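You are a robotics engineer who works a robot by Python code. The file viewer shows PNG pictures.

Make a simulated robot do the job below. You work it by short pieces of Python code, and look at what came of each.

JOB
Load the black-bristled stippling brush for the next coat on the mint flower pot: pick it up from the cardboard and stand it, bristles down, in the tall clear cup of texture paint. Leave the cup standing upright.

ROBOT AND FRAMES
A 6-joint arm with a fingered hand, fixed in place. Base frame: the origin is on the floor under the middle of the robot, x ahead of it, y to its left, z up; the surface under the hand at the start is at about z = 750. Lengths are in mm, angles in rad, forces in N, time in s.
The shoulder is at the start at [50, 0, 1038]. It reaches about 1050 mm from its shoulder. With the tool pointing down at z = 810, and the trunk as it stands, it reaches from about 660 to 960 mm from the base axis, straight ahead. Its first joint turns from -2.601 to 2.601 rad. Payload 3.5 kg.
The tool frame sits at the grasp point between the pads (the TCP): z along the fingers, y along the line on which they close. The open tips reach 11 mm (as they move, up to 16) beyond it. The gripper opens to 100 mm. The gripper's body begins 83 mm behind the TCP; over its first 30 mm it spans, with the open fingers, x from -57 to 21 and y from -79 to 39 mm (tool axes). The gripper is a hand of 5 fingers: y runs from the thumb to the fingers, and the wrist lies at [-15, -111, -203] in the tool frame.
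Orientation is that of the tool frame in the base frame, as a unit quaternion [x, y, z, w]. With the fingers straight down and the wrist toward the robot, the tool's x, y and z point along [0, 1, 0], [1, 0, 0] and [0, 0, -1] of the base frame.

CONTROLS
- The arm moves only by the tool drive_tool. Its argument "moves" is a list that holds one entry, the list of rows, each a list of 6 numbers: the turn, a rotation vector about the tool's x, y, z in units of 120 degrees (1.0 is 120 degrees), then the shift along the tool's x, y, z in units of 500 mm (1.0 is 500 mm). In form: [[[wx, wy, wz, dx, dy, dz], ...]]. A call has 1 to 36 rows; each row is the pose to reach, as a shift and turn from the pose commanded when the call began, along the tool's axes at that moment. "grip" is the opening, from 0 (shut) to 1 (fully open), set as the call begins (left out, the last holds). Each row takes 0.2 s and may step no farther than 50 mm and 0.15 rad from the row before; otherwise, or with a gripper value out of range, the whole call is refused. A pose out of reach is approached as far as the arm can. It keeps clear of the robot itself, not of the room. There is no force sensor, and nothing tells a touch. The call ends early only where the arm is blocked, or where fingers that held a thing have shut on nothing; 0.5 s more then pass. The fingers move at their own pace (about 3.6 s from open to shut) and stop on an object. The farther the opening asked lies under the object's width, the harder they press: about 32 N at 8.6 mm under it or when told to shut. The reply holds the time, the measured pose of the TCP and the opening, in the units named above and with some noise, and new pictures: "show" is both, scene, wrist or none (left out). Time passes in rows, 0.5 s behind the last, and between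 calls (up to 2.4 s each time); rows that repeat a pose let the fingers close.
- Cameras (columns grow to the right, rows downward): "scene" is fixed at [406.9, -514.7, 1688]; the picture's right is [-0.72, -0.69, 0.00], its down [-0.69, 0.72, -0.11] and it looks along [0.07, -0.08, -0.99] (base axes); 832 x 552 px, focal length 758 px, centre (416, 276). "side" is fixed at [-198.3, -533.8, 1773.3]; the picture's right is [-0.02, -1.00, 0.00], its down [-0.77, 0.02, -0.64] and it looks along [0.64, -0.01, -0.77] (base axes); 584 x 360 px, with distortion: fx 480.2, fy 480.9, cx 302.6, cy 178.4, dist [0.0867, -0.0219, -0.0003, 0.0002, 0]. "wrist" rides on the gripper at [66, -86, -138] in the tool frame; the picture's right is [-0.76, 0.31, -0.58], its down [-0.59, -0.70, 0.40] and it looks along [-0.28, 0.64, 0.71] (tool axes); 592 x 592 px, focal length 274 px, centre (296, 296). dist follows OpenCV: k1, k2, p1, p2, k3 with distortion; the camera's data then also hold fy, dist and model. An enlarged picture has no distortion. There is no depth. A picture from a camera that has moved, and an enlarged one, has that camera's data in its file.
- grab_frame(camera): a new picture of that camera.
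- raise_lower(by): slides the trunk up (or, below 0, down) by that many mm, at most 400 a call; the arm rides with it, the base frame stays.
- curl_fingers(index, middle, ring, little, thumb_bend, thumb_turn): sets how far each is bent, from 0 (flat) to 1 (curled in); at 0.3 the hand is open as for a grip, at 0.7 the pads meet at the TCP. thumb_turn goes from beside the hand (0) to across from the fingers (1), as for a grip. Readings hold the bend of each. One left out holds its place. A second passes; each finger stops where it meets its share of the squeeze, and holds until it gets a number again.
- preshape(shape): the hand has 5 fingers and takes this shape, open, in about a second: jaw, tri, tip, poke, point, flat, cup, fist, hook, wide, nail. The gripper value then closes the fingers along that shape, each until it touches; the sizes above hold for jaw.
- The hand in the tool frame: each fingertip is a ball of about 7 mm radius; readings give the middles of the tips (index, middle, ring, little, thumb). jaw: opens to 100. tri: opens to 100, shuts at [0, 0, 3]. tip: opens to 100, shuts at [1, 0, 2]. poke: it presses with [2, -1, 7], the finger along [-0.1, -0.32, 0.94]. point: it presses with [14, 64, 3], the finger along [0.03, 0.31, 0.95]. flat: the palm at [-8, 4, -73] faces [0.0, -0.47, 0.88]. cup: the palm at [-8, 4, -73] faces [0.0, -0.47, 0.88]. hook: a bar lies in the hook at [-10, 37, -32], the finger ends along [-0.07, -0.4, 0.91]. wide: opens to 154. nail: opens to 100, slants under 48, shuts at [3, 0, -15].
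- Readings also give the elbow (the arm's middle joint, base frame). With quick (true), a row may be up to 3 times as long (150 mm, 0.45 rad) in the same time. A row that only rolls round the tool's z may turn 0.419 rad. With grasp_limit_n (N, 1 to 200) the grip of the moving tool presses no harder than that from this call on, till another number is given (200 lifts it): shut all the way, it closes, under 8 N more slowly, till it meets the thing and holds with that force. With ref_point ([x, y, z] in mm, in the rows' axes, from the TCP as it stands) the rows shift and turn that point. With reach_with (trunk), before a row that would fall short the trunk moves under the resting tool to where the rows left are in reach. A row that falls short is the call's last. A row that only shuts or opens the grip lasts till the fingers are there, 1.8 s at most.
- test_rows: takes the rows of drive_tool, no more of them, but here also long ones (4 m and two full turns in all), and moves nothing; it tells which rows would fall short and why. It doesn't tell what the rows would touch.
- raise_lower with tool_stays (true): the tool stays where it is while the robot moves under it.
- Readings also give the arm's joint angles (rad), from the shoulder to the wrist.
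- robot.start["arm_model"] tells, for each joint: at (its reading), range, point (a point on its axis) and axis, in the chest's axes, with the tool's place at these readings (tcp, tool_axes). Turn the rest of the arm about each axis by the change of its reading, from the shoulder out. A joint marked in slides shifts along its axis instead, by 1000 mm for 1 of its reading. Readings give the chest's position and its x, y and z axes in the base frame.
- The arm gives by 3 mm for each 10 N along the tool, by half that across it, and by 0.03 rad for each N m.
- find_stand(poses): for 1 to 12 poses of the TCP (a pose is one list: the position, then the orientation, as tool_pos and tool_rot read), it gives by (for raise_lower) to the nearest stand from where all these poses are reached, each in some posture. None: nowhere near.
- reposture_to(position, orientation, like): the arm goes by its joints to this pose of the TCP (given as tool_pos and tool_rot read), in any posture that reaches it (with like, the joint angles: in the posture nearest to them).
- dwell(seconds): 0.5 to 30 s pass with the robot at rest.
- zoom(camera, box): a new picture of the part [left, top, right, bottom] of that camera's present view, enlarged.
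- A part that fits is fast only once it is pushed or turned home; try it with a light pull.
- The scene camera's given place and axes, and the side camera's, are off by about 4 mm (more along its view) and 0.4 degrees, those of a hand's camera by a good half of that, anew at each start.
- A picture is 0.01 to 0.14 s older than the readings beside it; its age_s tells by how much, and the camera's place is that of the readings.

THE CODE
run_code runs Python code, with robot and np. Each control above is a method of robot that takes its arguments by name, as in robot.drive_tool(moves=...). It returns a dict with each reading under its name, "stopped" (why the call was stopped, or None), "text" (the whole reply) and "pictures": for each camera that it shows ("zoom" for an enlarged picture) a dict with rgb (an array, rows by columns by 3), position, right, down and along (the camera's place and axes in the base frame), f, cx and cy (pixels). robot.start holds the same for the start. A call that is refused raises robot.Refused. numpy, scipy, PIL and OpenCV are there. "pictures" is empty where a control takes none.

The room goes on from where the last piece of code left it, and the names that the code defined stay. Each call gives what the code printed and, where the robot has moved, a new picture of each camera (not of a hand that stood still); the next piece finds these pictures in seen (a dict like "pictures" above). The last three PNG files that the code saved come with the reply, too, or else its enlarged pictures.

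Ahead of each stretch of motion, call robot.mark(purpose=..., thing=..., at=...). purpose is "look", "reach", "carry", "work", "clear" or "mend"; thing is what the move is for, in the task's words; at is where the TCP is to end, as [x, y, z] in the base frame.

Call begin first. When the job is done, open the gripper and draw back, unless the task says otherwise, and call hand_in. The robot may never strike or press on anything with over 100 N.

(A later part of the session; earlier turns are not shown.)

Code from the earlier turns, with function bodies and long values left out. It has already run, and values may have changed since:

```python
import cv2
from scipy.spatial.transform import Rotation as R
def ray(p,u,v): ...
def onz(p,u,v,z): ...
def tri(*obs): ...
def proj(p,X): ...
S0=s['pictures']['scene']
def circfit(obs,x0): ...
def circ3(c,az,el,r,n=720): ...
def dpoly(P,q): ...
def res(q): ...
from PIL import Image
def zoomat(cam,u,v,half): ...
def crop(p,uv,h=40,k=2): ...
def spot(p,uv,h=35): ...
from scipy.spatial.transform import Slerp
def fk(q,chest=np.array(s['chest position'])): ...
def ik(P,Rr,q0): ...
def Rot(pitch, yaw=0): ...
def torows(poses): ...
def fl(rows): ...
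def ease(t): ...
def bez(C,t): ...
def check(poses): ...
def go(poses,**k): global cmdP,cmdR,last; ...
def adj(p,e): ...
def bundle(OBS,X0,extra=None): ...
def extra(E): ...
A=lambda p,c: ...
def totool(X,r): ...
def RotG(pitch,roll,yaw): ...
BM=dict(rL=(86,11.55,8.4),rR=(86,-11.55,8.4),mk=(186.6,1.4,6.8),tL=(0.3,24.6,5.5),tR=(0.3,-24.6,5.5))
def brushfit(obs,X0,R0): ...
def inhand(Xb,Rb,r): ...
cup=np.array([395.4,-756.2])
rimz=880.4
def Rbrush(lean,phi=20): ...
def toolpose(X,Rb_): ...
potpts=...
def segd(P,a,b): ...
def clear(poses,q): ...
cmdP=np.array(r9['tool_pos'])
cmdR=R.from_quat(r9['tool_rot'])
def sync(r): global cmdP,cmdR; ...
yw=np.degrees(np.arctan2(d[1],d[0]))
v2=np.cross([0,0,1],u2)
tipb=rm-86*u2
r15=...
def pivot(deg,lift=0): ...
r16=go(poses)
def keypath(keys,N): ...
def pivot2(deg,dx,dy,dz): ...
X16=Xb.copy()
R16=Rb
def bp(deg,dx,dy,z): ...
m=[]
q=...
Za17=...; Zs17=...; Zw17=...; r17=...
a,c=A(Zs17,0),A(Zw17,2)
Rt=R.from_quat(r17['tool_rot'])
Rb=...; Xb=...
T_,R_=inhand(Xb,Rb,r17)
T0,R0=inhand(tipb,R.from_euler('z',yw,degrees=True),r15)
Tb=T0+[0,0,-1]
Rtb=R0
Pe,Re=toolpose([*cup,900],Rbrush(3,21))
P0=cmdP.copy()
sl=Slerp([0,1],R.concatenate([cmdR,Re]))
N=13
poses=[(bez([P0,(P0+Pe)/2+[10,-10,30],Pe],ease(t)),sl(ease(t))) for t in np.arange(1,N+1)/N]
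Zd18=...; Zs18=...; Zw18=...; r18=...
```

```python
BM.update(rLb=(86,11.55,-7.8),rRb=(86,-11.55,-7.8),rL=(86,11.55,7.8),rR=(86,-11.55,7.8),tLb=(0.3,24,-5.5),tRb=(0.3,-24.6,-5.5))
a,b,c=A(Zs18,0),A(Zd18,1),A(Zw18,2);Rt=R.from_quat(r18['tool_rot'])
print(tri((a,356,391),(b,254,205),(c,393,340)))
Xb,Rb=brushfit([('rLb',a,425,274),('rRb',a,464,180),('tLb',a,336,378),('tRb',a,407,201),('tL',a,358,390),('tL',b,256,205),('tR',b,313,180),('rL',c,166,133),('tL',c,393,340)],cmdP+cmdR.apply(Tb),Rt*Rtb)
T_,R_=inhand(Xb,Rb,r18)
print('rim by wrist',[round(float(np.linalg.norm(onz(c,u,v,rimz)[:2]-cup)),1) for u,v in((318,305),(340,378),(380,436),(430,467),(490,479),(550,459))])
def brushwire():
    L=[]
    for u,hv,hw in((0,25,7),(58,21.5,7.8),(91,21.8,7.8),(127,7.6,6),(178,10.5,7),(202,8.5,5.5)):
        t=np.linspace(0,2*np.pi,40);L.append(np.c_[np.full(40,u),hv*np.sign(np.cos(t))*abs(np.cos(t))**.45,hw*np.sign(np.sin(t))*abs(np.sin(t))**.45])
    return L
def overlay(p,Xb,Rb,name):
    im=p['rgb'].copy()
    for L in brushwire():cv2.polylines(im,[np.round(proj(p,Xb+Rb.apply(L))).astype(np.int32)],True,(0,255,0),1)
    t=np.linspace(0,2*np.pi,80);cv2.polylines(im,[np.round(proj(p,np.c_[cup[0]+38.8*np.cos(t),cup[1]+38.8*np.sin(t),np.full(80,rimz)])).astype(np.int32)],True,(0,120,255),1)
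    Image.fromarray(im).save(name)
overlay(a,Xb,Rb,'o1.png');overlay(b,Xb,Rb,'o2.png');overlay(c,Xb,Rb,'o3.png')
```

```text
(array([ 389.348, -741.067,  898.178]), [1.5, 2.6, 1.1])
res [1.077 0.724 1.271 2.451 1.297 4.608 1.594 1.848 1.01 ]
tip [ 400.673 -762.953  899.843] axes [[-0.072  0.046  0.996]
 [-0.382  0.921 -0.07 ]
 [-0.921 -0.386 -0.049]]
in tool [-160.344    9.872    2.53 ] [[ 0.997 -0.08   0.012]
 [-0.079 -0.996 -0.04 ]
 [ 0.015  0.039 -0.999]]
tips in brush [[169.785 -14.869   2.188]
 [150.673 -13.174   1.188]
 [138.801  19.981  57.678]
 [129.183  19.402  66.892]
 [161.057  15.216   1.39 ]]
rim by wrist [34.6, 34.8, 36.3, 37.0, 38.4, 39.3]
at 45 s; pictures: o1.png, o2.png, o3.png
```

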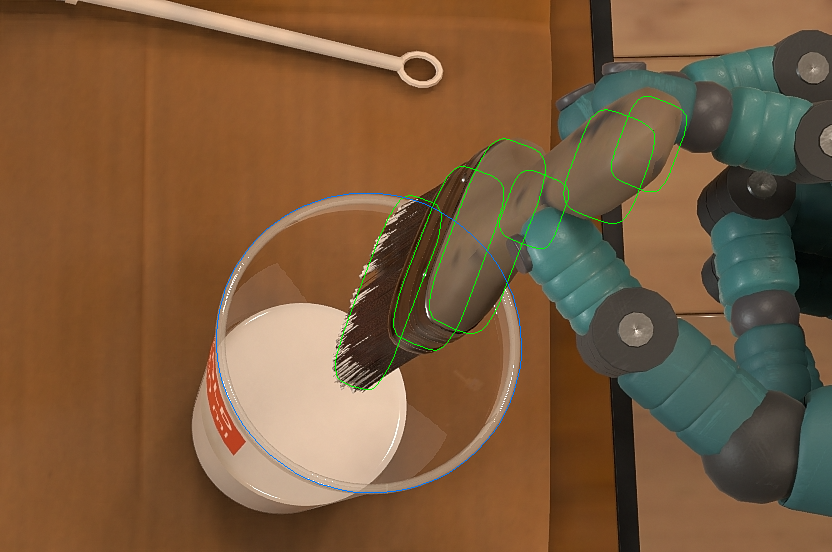

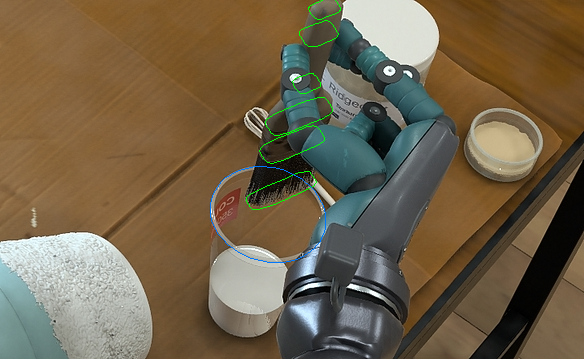

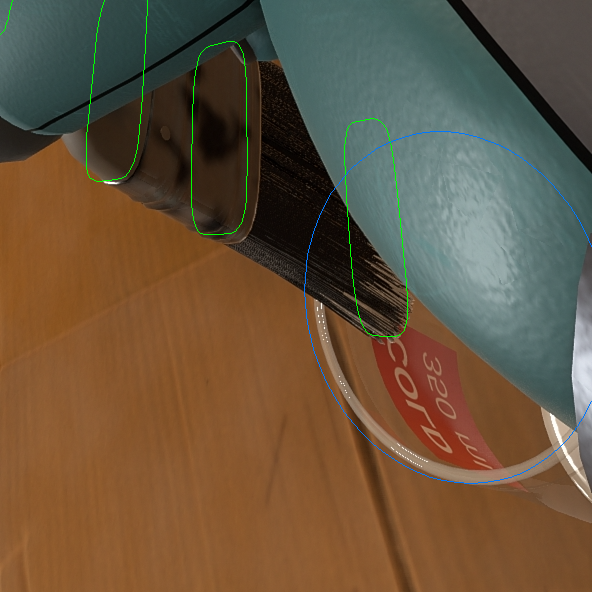

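```python
Tb=cmdR.inv().apply(Xb-cmdP);Rtb=cmdR.inv()*Rb;X0=Xb.copy();vb=Rbrush(0,21).apply([0,1,0])
Xe=np.array([*cup,852])-1.5*vb;sl=Slerp([0,1],R.concatenate([Rb,Rbrush(4.5,21)]));N=8
poses=[toolpose(bez([X0,[Xe[0],Xe[1],895],[Xe[0],Xe[1],880],Xe],ease(t)),sl(ease(t))) for t in np.arange(1,N+1)/N]
r19=go(poses)
Zs19=robot.zoom(camera='scene',box=[520,120,660,250])['pictures']['zoom']
Zd19=robot.zoom(camera='side',box=[365,185,435,275])['pictures']['zoom']
Zw19=robot.zoom(camera='wrist',box=[320,380,500,560])['pictures']['zoom']
Xp,Rp=cmdP+cmdR.apply(Tb),cmdR*Rtb
overlay(A(Zs19,0),Xp,Rp,'o1.png');overlay(A(Zd19,1),Xp,Rp,'o2.png');overlay(A(Zw19,2),Xp,Rp,'o3.png')
```

```text
time_s: 47.1
tool_pos: [381.0, -767.7, 1009.3]
tool_rot: [0.67, 0.082, 0.722, -0.151]
grip_width: 11.2
shape: tri
bend: [0.66, 0.67, 1.0, 1.0, 0.63, 1.0]
fingertips: [[10.1, 11.2, 3.0], [-9.3, 10.5, 2.8], [-22.7, -18.9, -54.2], [-32.1, -17.2, -63.5], [0.4, -18.5, 3.1]]
joint angles: [1.426, 1.501, 0.0, 0.255, 1.63, -1.112, 0.031]
elbow: [140.0, -628.0, 994.5]
joints allow a turn about the tool's z of: [1.222, -1.047]
trunk travel left (down, up): [-533.0, 177.0]
chest position: [-1.9, -1.2, 1037.2]
chest axes: [[1.0, 0.0, 0.0015], [0.0, 1.0, 0.0011], [-0.0015, -0.0011, 1.0]]
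err [ 0.126 -0.177 -1.39 ] [-0.006  0.19   0.084]
at 47 s; pictures: scene, wrist, side, o1.png, o2.png, o3.png
```

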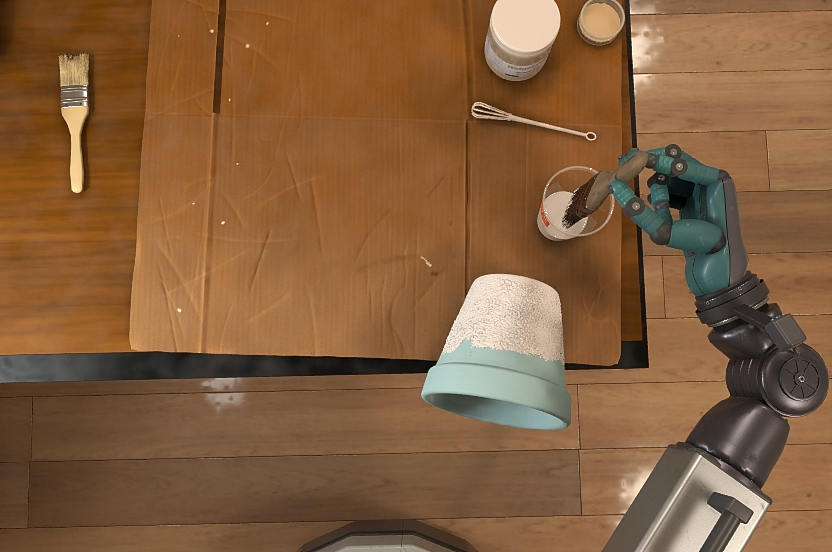

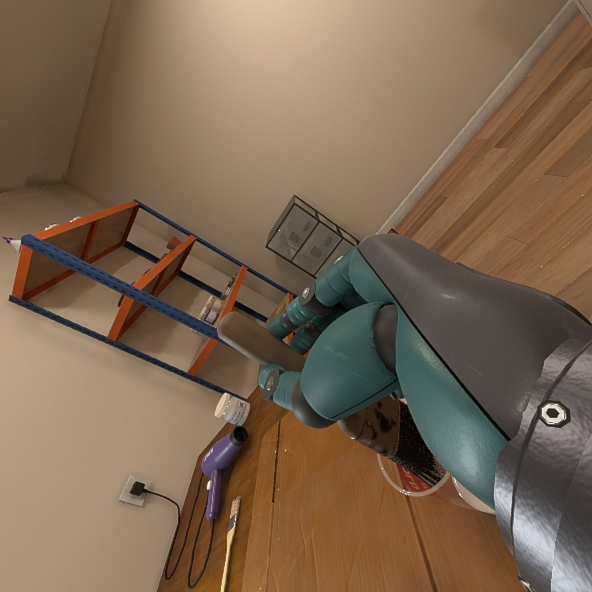

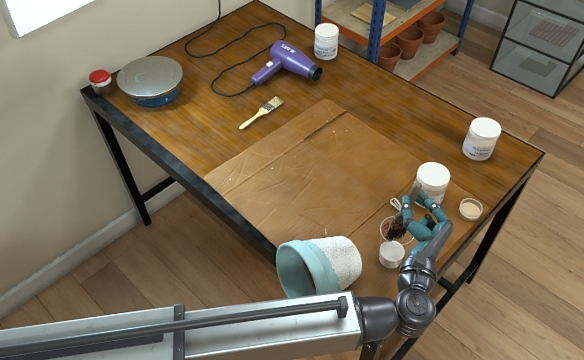

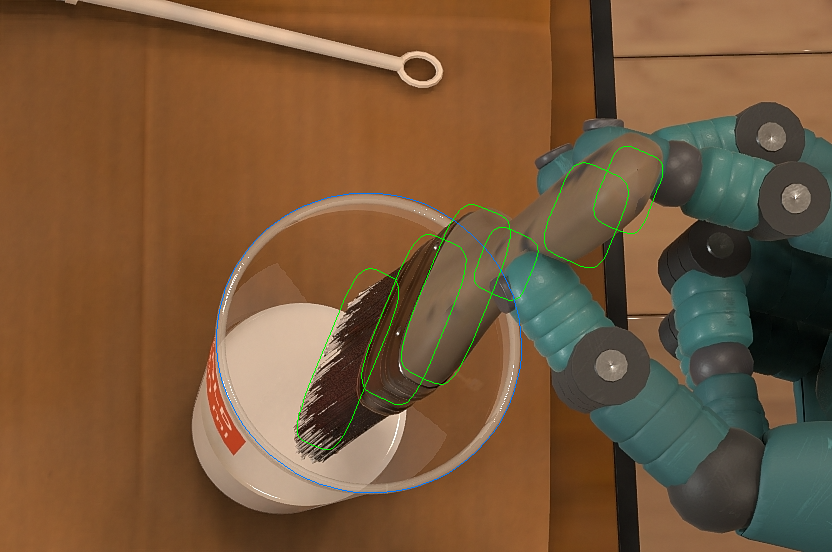

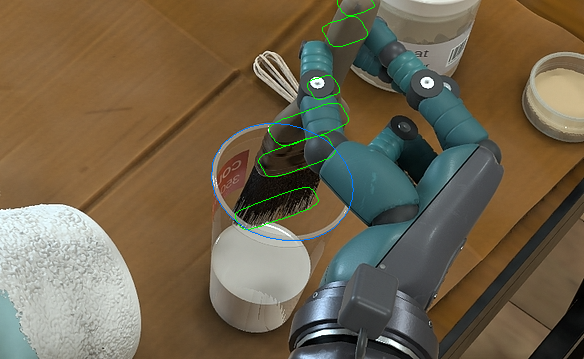

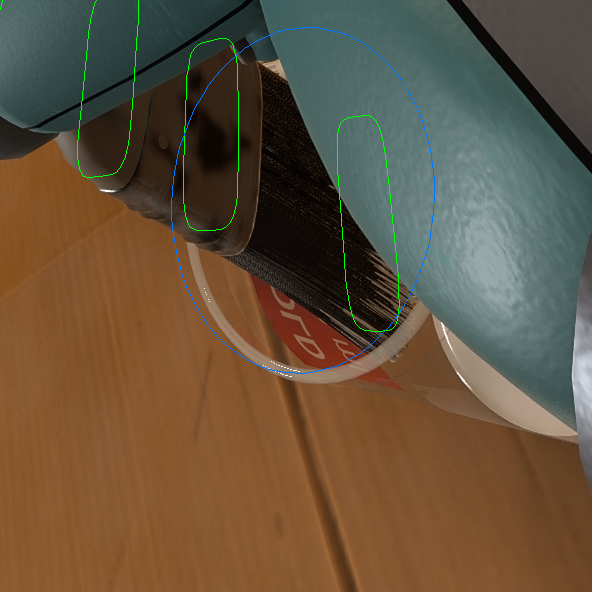

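```python
a,b,c=A(Zs19,0),A(Zd19,1),A(Zw19,2)
Xb,Rb=brushfit([('rLb',a,398,334),('rRb',a,436,247),('tLb',a,297,450),('tRb',a,364,287),('tL',a,318,461),('tL',b,240,226),('tR',b,314,206),('rL',c,163,142),('tL',c,394,356)],Xp,Rp)
T_,R_=inhand(Xb,Rb,r19)
X0=Xb.copy();off=Xb[:2]-cup;print('off',off)
if np.linalg.norm(off)<5:
    Tb=cmdR.inv().apply(Xb-cmdP);R0_=cmdR*Rtb
    Xe=np.array([*cup,797]);sl=Slerp([0,1],R.concatenate([R0_,Rbrush(7,21)]));N=8
    poses=[toolpose(X0+(Xe-X0)*ease(t),sl(ease(t))) for t in np.arange(1,N+1)/N]
    clear([poses[-1],toolpose([*cup,757],Rbrush(8,21))],r19['joint angles'])
    r20=go(poses)
    Zs20=robot.zoom(camera='scene',box=[520,150,650,250])['pictures']['zoom']
    Zd20=robot.zoom(camera='side',box=[365,200,430,275])['pictures']['zoom']
    Zw20=robot.zoom(camera='wrist',box=[320,380,500,560])['pictures']['zoom']
    Xp,Rp=cmdP+cmdR.apply(Tb),cmdR*Rtb
    overlay(A(Zs20,0),Xp,Rp,'o1.png');overlay(A(Zd20,1),Xp,Rp,'o2.png');overlay(A(Zw20,2),Xp,Rp,'o3.png')
```

```text
res [0.654 0.59  1.729 1.75  0.904 4.069 0.115 1.757 1.153]
tip [ 393.554 -755.26   850.307] axes [[-0.06  -0.047  0.997]
 [-0.331  0.943  0.024]
 [-0.942 -0.328 -0.072]]
in tool [-159.859    5.762    1.76 ] [[ 0.998 -0.059  0.016]
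 [-0.059 -0.998 -0.007]
 [ 0.017  0.006 -1.   ]]
tips in brush [[169.333 -15.516   1.631]
 [150.009 -13.665   1.503]
 [137.451  16.88   58.091]
 [127.816  15.807  67.243]
 [161.418  14.706   1.188]]
off [-1.846  0.94 ]
[ 376. -771.  957.] [ 395. -756.  797.] [ 0.26  1.71 -1.13 -0.05] pot: arm 135 hand 151 brush 94
[ 374. -772.  916.] [ 395. -756.  757.] [ 0.27  1.75 -1.15 -0.11] pot: arm 120 hand 131 brush 95
time_s: 48.9
tool_pos: [377.0, -771.9, 956.8]
tool_rot: [0.654, 0.08, 0.737, -0.153]
grip_width: 11.1
shape: tri
bend: [0.66, 0.67, 1.0, 1.0, 0.63, 1.0]
fingertips: [[10.1, 11.2, 3.0], [-9.3, 10.5, 2.8], [-22.7, -18.9, -54.2], [-32.1, -17.2, -63.5], [0.4, -18.5, 3.1]]
joint angles: [1.431, 1.419, 0.0, 0.264, 1.705, -1.129, -0.049]
elbow: [138.8, -630.3, 940.2]
joints allow a turn about the tool's z of: [1.222, -0.873]
trunk travel left (down, up): [-533.0, 177.0]
chest position: [-1.9, -1.2, 1037.2]
chest axes: [[1.0, 0.0, 0.0015], [0.0, 1.0, 0.0011], [-0.0015, -0.0011, 1.0]]
err [ 0.796 -0.936  0.277] [-0.167  0.101 -0.014]
at 49 s; pictures: scene, wrist, side, o1.png, o2.png, o3.png
```

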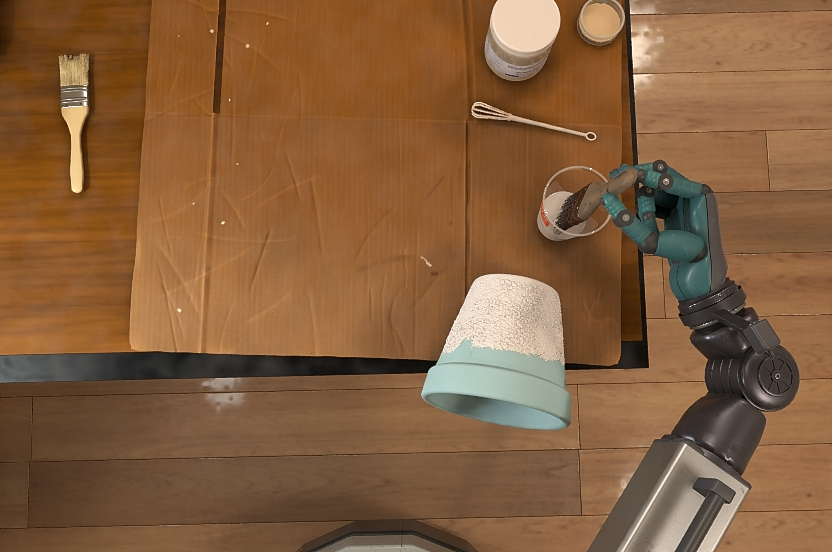

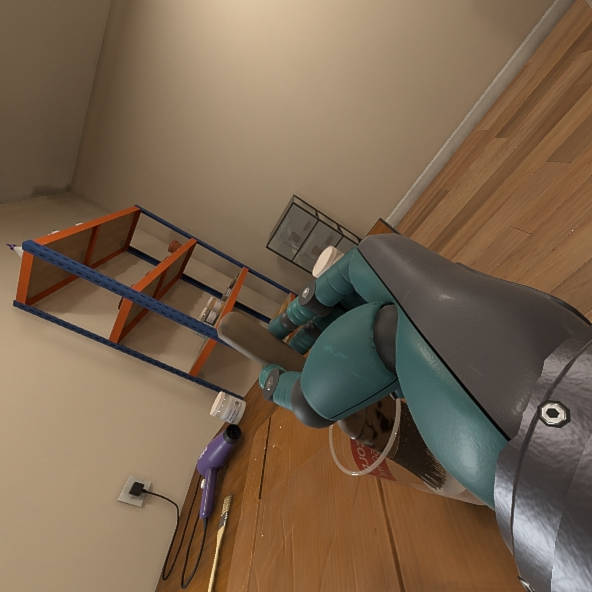

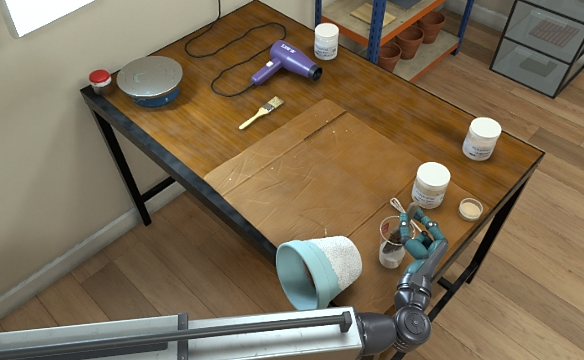

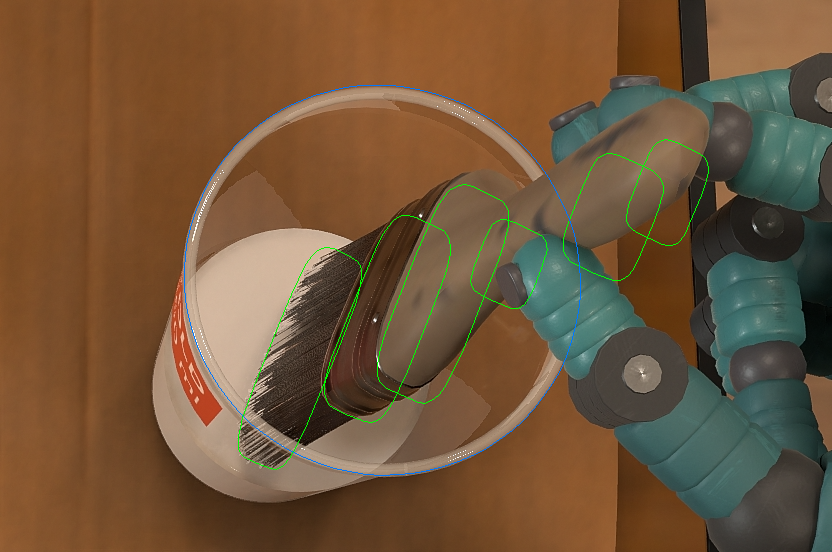

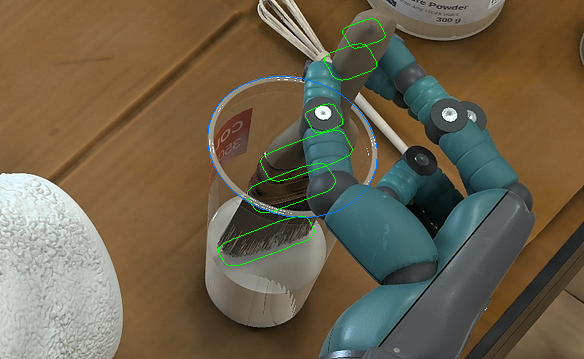

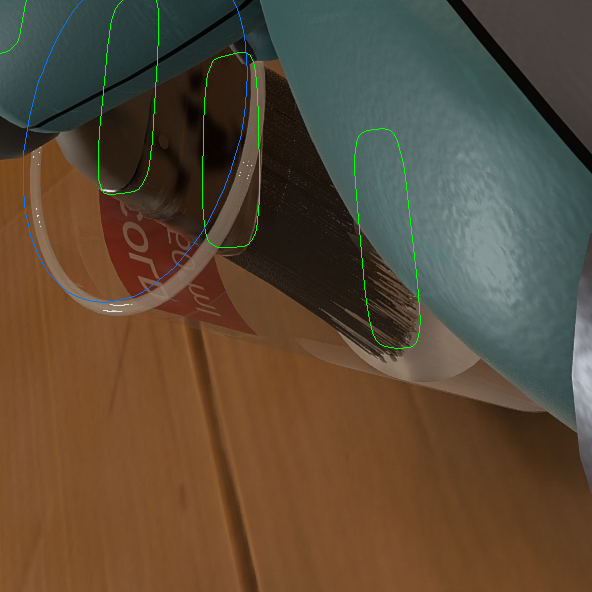

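```python
Rtb=R_
def lower(z,lean,N,dxy=(0,0)):
    X0=cmdP+cmdR.apply(Tb);Xe=np.array([cup[0]+dxy[0],cup[1]+dxy[1],z]);sl=Slerp([0,1],R.concatenate([cmdR*Rtb,Rbrush(lean,21)]))
    return go([toolpose(X0+(Xe-X0)*ease(t),sl(ease(t))) for t in np.arange(1,N+1)/N])
def look():
    global Zs,Zd,Zw
    Zs=robot.zoom(camera='scene',box=[520,150,650,250])['pictures']['zoom']
    Zd=robot.zoom(camera='side',box=[365,200,430,275])['pictures']['zoom']
    Zw=robot.zoom(camera='wrist',box=[200,260,490,550])['pictures']['zoom']
    Xp,Rp=cmdP+cmdR.apply(Tb),cmdR*Rtb
    overlay(A(Zs,0),Xp,Rp,'o1.png');overlay(A(Zd,1),Xp,Rp,'o2.png');overlay(A(Zw,2),Xp,Rp,'o3.png')
r21=lower(784,7.5,4)
look()
```

```text
time_s: 50.0
tool_pos: [374.0, -769.2, 942.6]
tool_rot: [0.646, 0.096, 0.741, -0.157]
grip_width: 14.6
shape: tri
bend: [0.67, 0.66, 1.0, 1.0, 0.63, 1.0]
fingertips: [[8.7, 12.1, 3.3], [-8.4, 12.0, 3.0], [-22.7, -18.9, -54.2], [-32.1, -17.2, -63.5], [-0.4, -16.8, 3.1]]
joint angles: [1.436, 1.395, 0.0, 0.271, 1.735, -1.171, -0.091]
elbow: [137.6, -637.9, 926.1]
joints allow a turn about the tool's z of: [1.222, -0.873]
trunk travel left (down, up): [-533.0, 177.0]
chest position: [-1.9, -1.2, 1037.2]
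chest axes: [[1.0, 0.0, 0.0015], [0.0, 1.0, 0.0011], [-0.0015, -0.0011, 1.0]]
err [ 0.49  -0.682 -0.784] [ 0.056 -0.009 -0.167]
at 50 s; pictures: scene, wrist, side, o1.png, o2.png, o3.png
```

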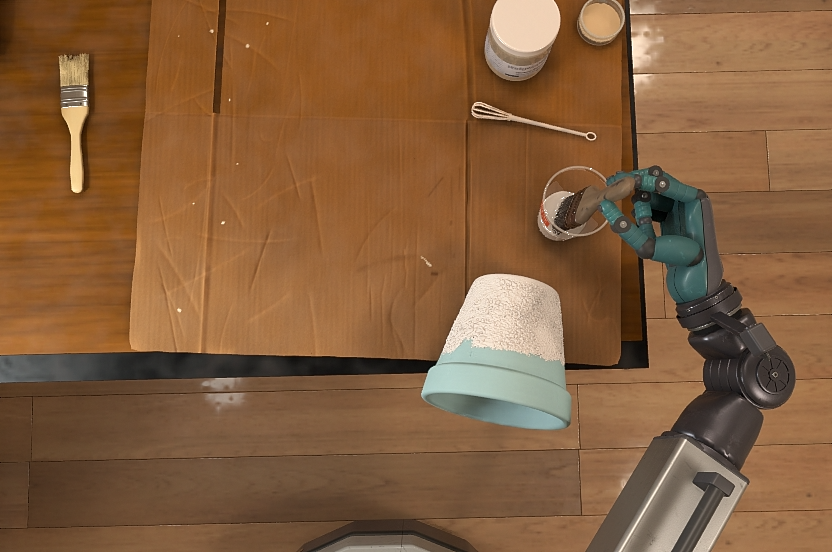

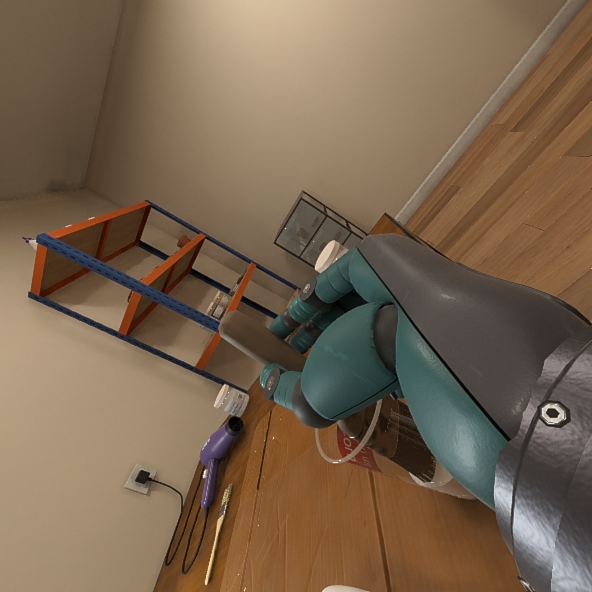

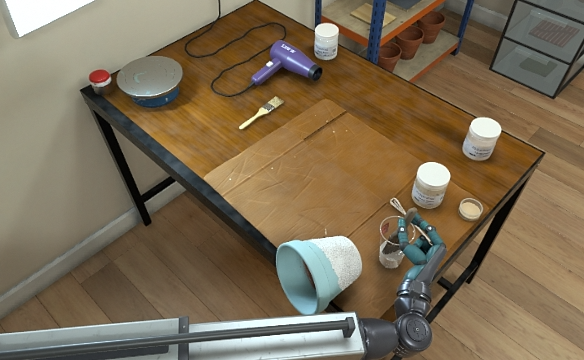

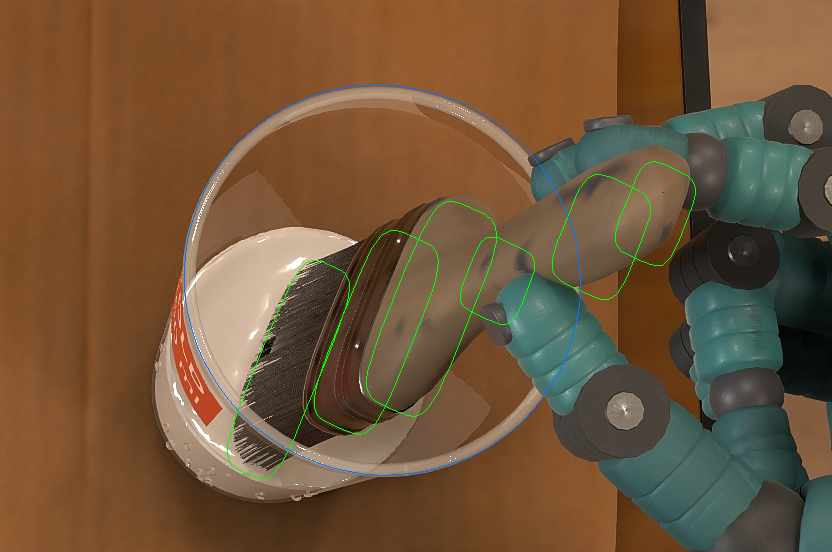

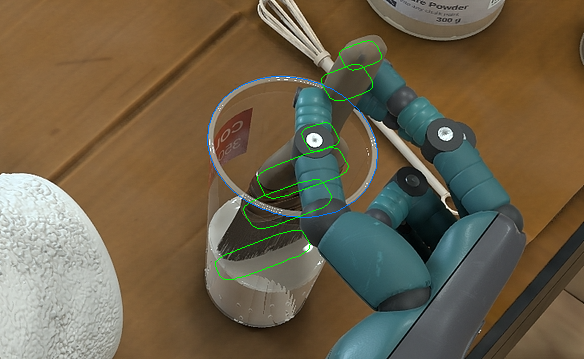

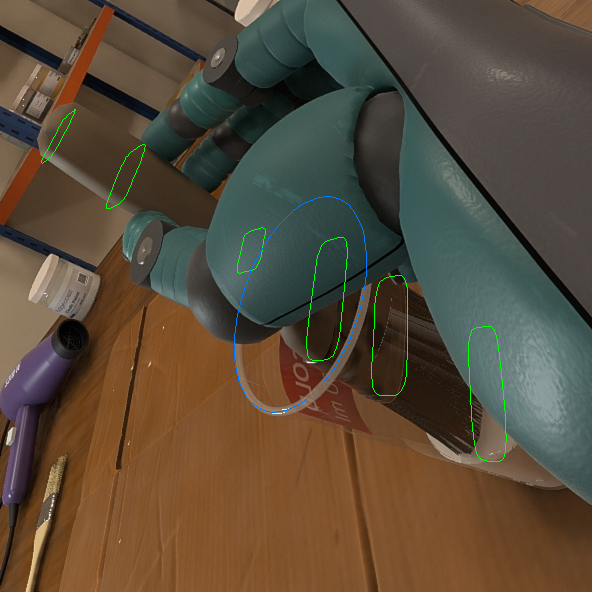

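```python
r22=lower(761.5,8.5,9,(-0.8,-1.6))
look()
```

```text
time_s: 52.7
tool_pos: [371.1, -771.0, 919.8]
tool_rot: [0.638, 0.095, 0.748, -0.158]
grip_width: 14.6
shape: tri
bend: [0.67, 0.66, 1.0, 1.0, 0.63, 1.0]
fingertips: [[8.7, 12.1, 3.3], [-8.4, 12.0, 3.0], [-22.7, -18.9, -54.2], [-32.1, -17.2, -63.5], [-0.4, -16.8, 3.1]]
joint angles: [1.442, 1.36, 0.0, 0.279, 1.766, -1.185, -0.122]
elbow: [135.4, -639.1, 900.2]
joints allow a turn about the tool's z of: [1.222, -0.698]
trunk travel left (down, up): [-533.0, 177.0]
chest position: [-1.9, -1.2, 1037.2]
chest axes: [[1.0, 0.0, 0.0015], [0.0, 1.0, 0.001], [-0.0015, -0.001, 1.0]]
err [ 0.984  0.113 -0.626] [ 0.081 -0.242 -0.194]
at 53 s; pictures: scene, wrist, side, o1.png, o2.png, o3.png
```

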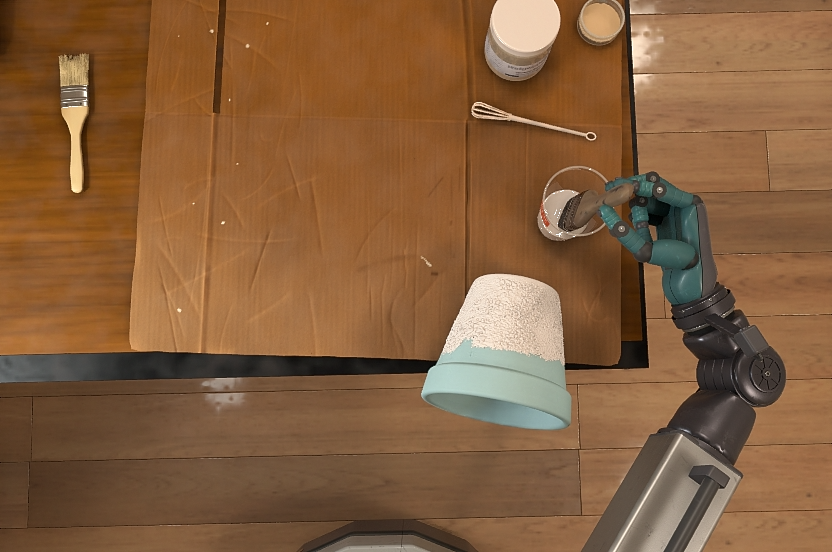

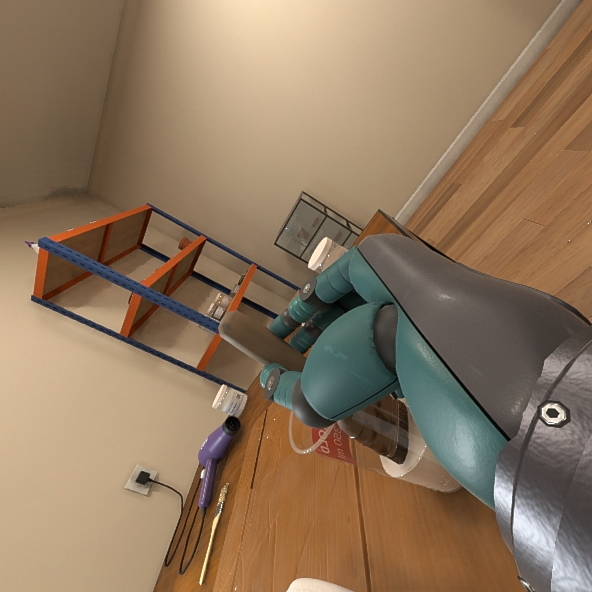

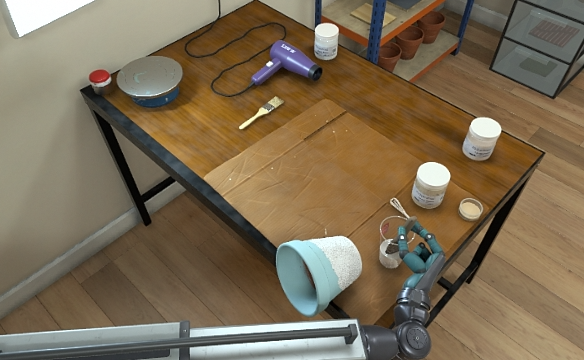

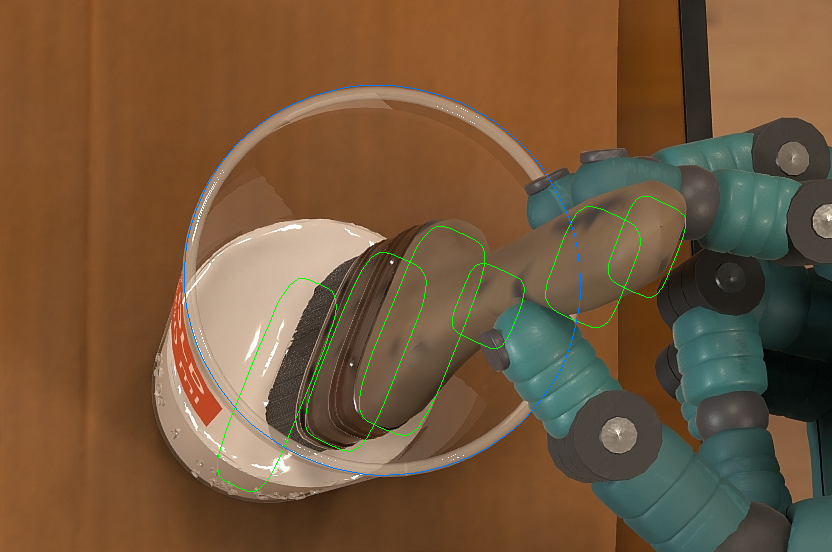

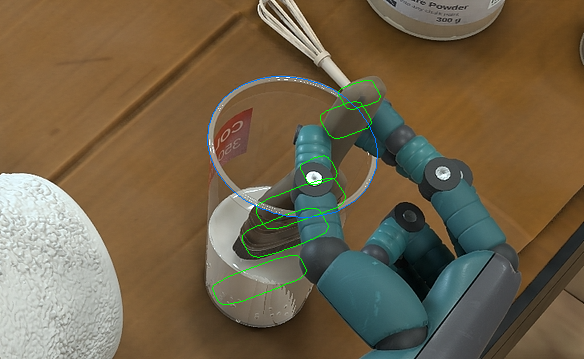

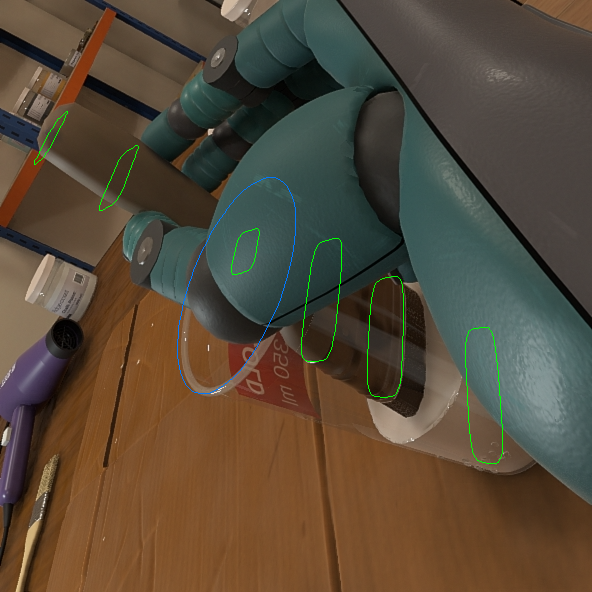

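```python
Zw22=Zw
r23=lower(757.8,9.7,4,(-0.8,-1.6))
look()
Image.fromarray(np.hstack([Zw22['rgb'],Zw['rgb']])).save('o4.png')
```

```text
time_s: 54.2
tool_pos: [368.4, -772.6, 915.2]
tool_rot: [0.631, 0.095, 0.753, -0.16]
grip_width: 14.6
shape: tri
bend: [0.67, 0.66, 1.0, 1.0, 0.63, 1.0]
fingertips: [[8.7, 12.1, 3.3], [-8.4, 12.0, 3.0], [-22.7, -18.9, -54.2], [-32.1, -17.2, -63.5], [-0.4, -16.8, 3.1]]
joint angles: [1.443, 1.349, 0.0, 0.281, 1.785, -1.192, -0.127]
elbow: [130.9, -639.2, 893.1]
joints allow a turn about the tool's z of: [1.222, -0.698]
trunk travel left (down, up): [-533.0, 177.0]
chest position: [-1.9, -1.2, 1037.2]
chest axes: [[1.0, 0.0, 0.0015], [0.0, 1.0, 0.0011], [-0.0015, -0.0011, 1.0]]
err [ 1.385 -0.296 -0.912] [-0.019 -0.065 -0.037]
at 55 s; pictures: scene, wrist, side, o2.png, o3.png, o4.png
```

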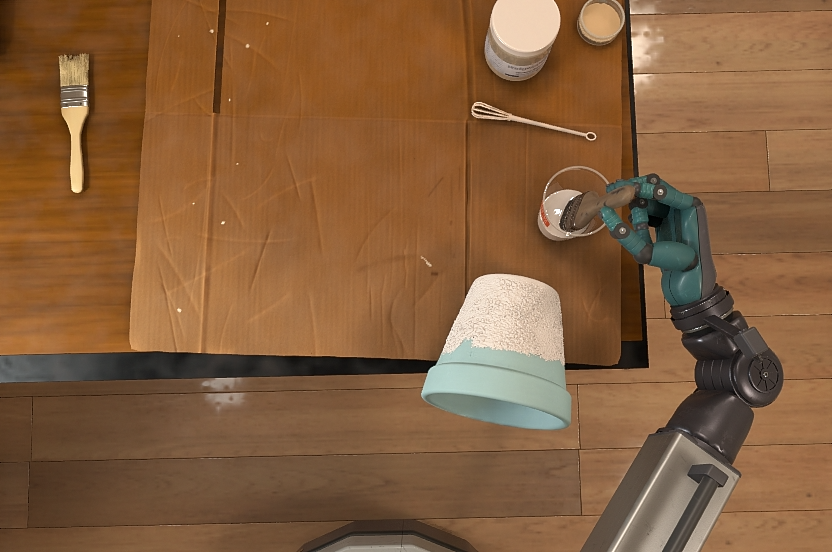

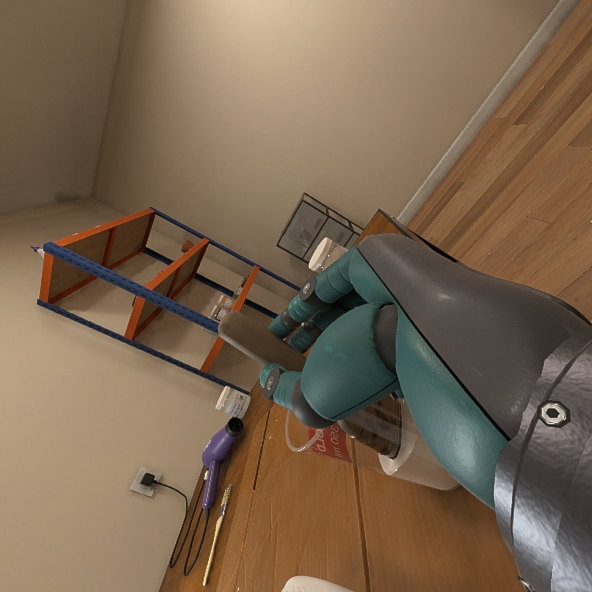

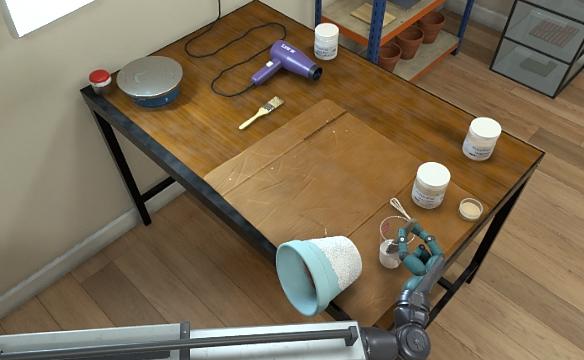

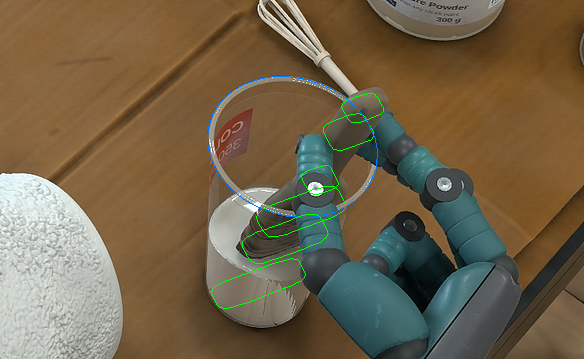

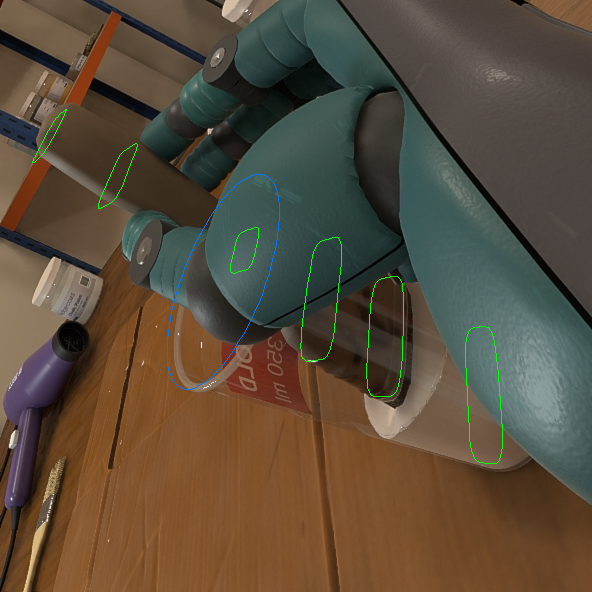

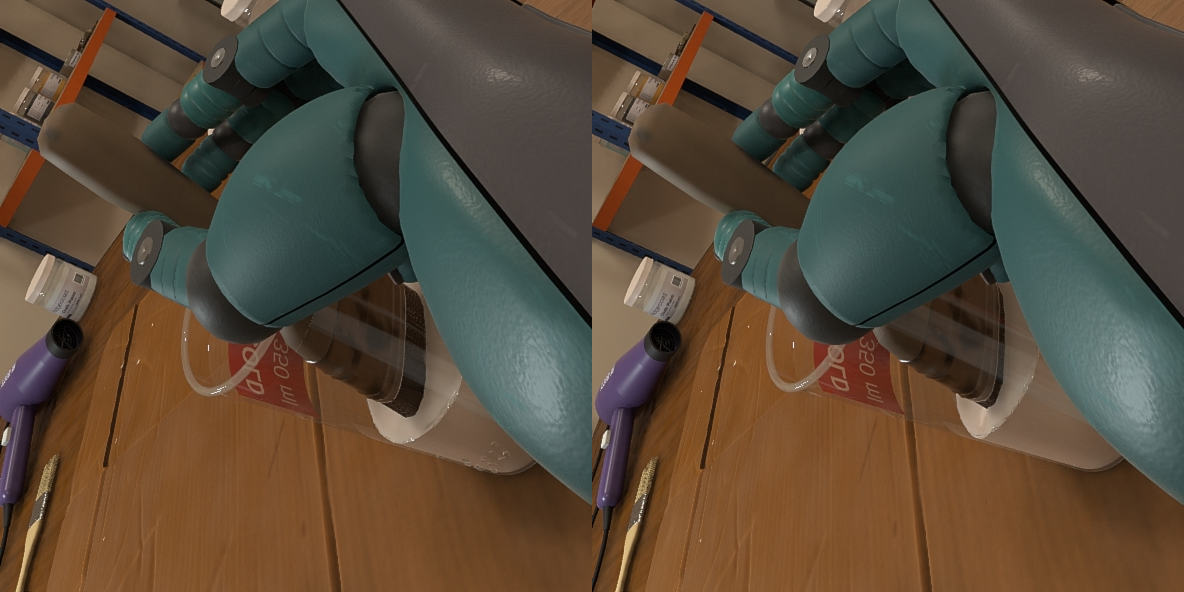

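```python
h=-np.array([np.cos(np.radians(21)),np.sin(np.radians(21)),0]);Pend=cmdP+75*h+[0,0,130]
robot.mark(purpose='clear',thing='black-bristled stippling brush',at=[float(x) for x in np.round(Pend)])
r24=go([(cmdP,cmdR)],grip=0.5)
look()
```

```text
time_s: 56.9
tool_pos: [368.8, -772.3, 915.5]
tool_rot: [0.63, 0.094, 0.754, -0.16]
grip_width: 51.6
shape: tri
bend: [0.49, 0.5, 0.94, 0.96, 0.5, 1.0]
fingertips: [[8.1, 32.7, 3.9], [-8.5, 32.5, 3.8], [-24.7, -16.6, -41.2], [-33.3, -16.0, -49.0], [0.0, -33.2, 3.2]]
joint angles: [1.443, 1.349, 0.0, 0.281, 1.785, -1.192, -0.127]
elbow: [130.9, -639.2, 893.1]
joints allow a turn about the tool's z of: [1.222, -0.698]
trunk travel left (down, up): [-533.0, 177.0]
chest position: [-1.9, -1.1, 1037.2]
chest axes: [[1.0, 0.0, 0.0016], [0.0, 1.0, 0.001], [-0.0016, -0.001, 1.0]]
err [ 1.785  0.004 -0.612] [ 0.096 -0.205 -0.117]
at 57 s; pictures: scene, wrist, side, o1.png, o2.png, o3.png
```

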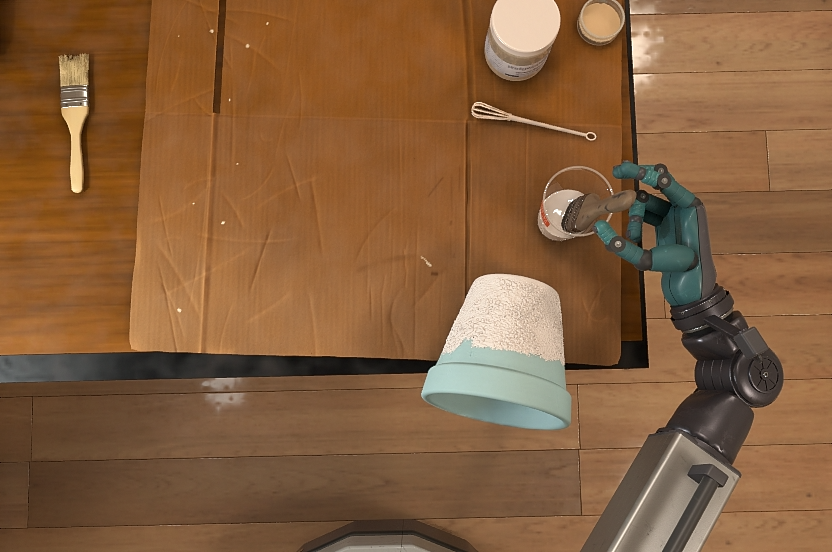

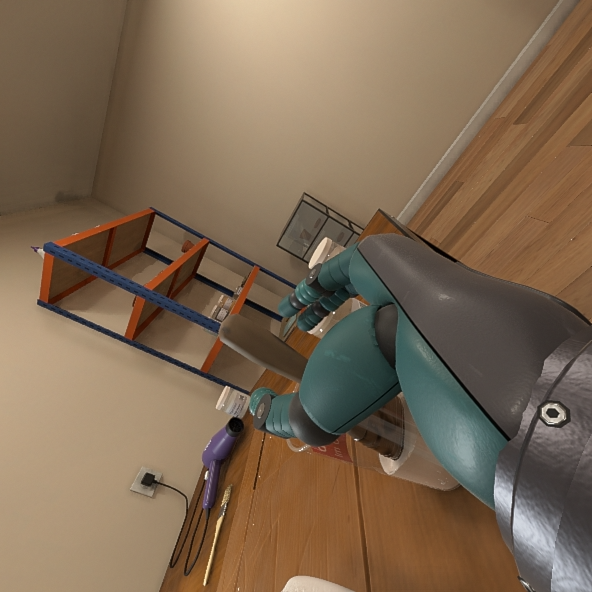

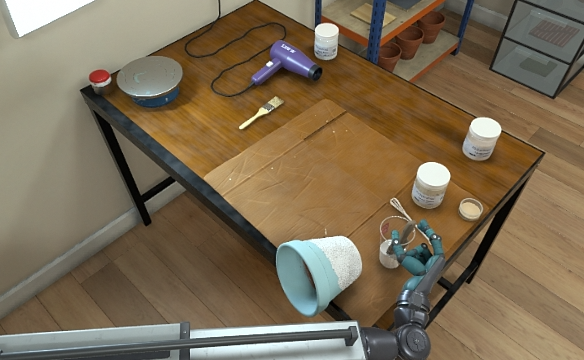

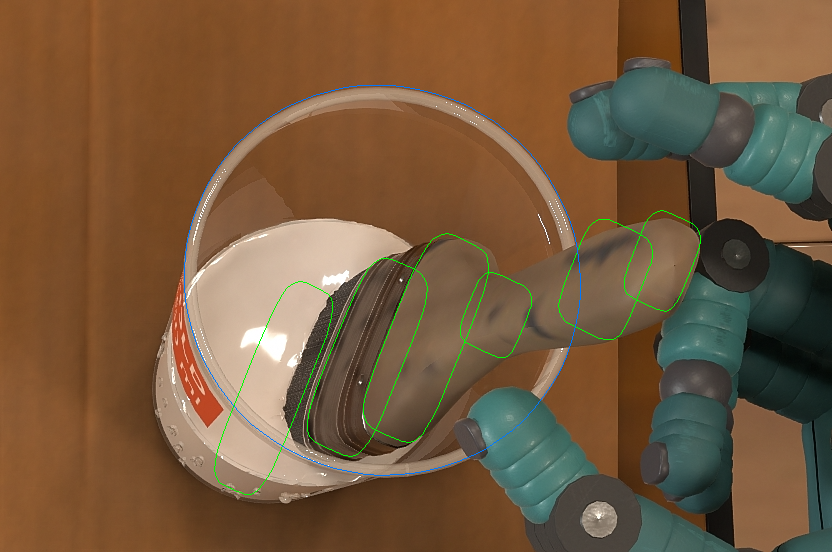

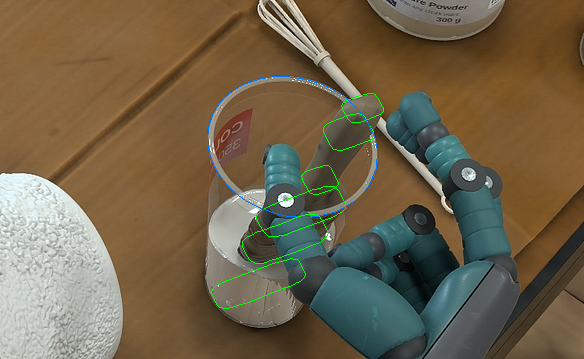

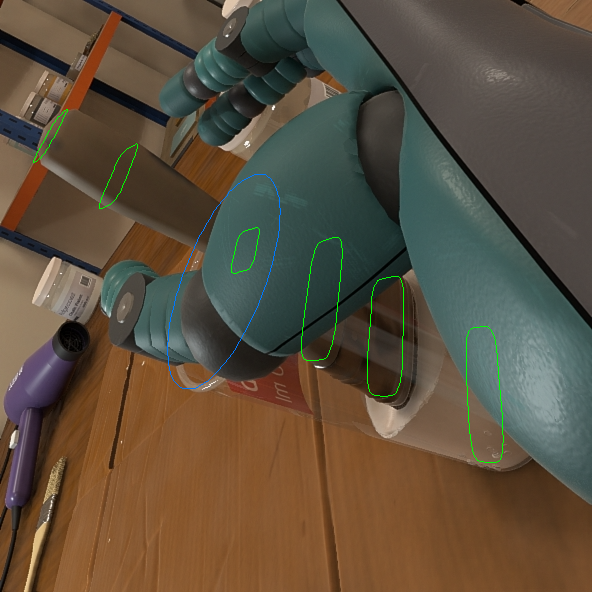

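```python
P0=cmdP.copy();Pend=P0+100*h+[0,10,140];N=12
poses=[(bez([P0,P0+65*h+[0,0,30],Pend],ease(t)),cmdR) for t in np.arange(1,N+1)/N]
t=robot.test_rows(moves=fl(torows(poses)))['text'];print(t);clear(poses[1::3],r24['joint angles'])
if 'every row is in reach' in t:
    r25=go(poses,grip=1.0)
    Zs=robot.zoom(camera='scene',box=[520,150,650,250])['pictures']['zoom']
    Zd=robot.zoom(camera='side',box=[365,200,430,275])['pictures']['zoom']
    Sf=robot.grab_frame(camera='scene')['pictures']['scene']
    Image.fromarray(Zs['rgb']).save('f1.png');Image.fromarray(Zd['rgb']).save('f2.png')
    Image.fromarray(np.clip(3*np.abs(Sf['rgb'].astype(int)-S0['rgb']),0,255).astype(np.uint8)).save('f3.png')
```

```text
every row is in reach
fingertips at the last pose, as now bent (base frame): [[288.0, -828.0, 1064.0], [290.0, -826.0, 1046.0], [234.0, -795.0, 1026.0], [228.0, -796.0, 1016.0], [265.0, -767.0, 1059.0]]
[ 358. -776.  921.] [ 386. -761.  763.] [ 0.28  1.78 -1.21 -0.12] pot: arm 131 hand 142 brush 95
[ 325. -787.  950.] [ 353. -772.  792.] [ 0.28  1.75 -1.24 -0.07] pot: arm 166 hand 175 brush 97
[ 292. -795. 1004.] [ 320. -781.  846.] [ 0.28  1.72 -1.27  0.02] pot: arm 209 hand 225 brush 106
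[ 275. -798. 1052.] [ 303. -784.  894.] [ 0.28  1.7  -1.29  0.08] pot: arm 240 hand 263 brush 128
time_s: 59.6
tool_pos: [273.1, -799.4, 1056.9]
tool_rot: [0.631, 0.094, 0.754, -0.159]
grip_width: 99.7
shape: tri
bend: [0.3, 0.3, 0.94, 0.96, 0.28, 0.98]
fingertips: [[9.1, 55.2, 0.4], [-7.5, 57.3, 3.5], [-24.7, -16.6, -41.2], [-33.3, -16.0, -49.0], [0.7, -57.4, 3.5]]
joint angles: [1.569, 1.536, 0.0, 0.283, 1.696, -1.285, 0.091]
elbow: [53.0, -663.2, 1016.6]
joints allow a turn about the tool's z of: [0.873, -0.873]
trunk travel left (down, up): [-533.0, 177.0]
chest position: [-2.1, -1.2, 1037.2]
chest axes: [[1.0, 0.0, 0.0018], [0.0, 1.0, 0.001], [-0.0018, -0.001, 1.0]]
err [-0.557 -1.259  0.788] [ 0.005 -0.13  -0.214]
at 60 s; pictures: scene, wrist, side, f1.png, f2.png, f3.png
```

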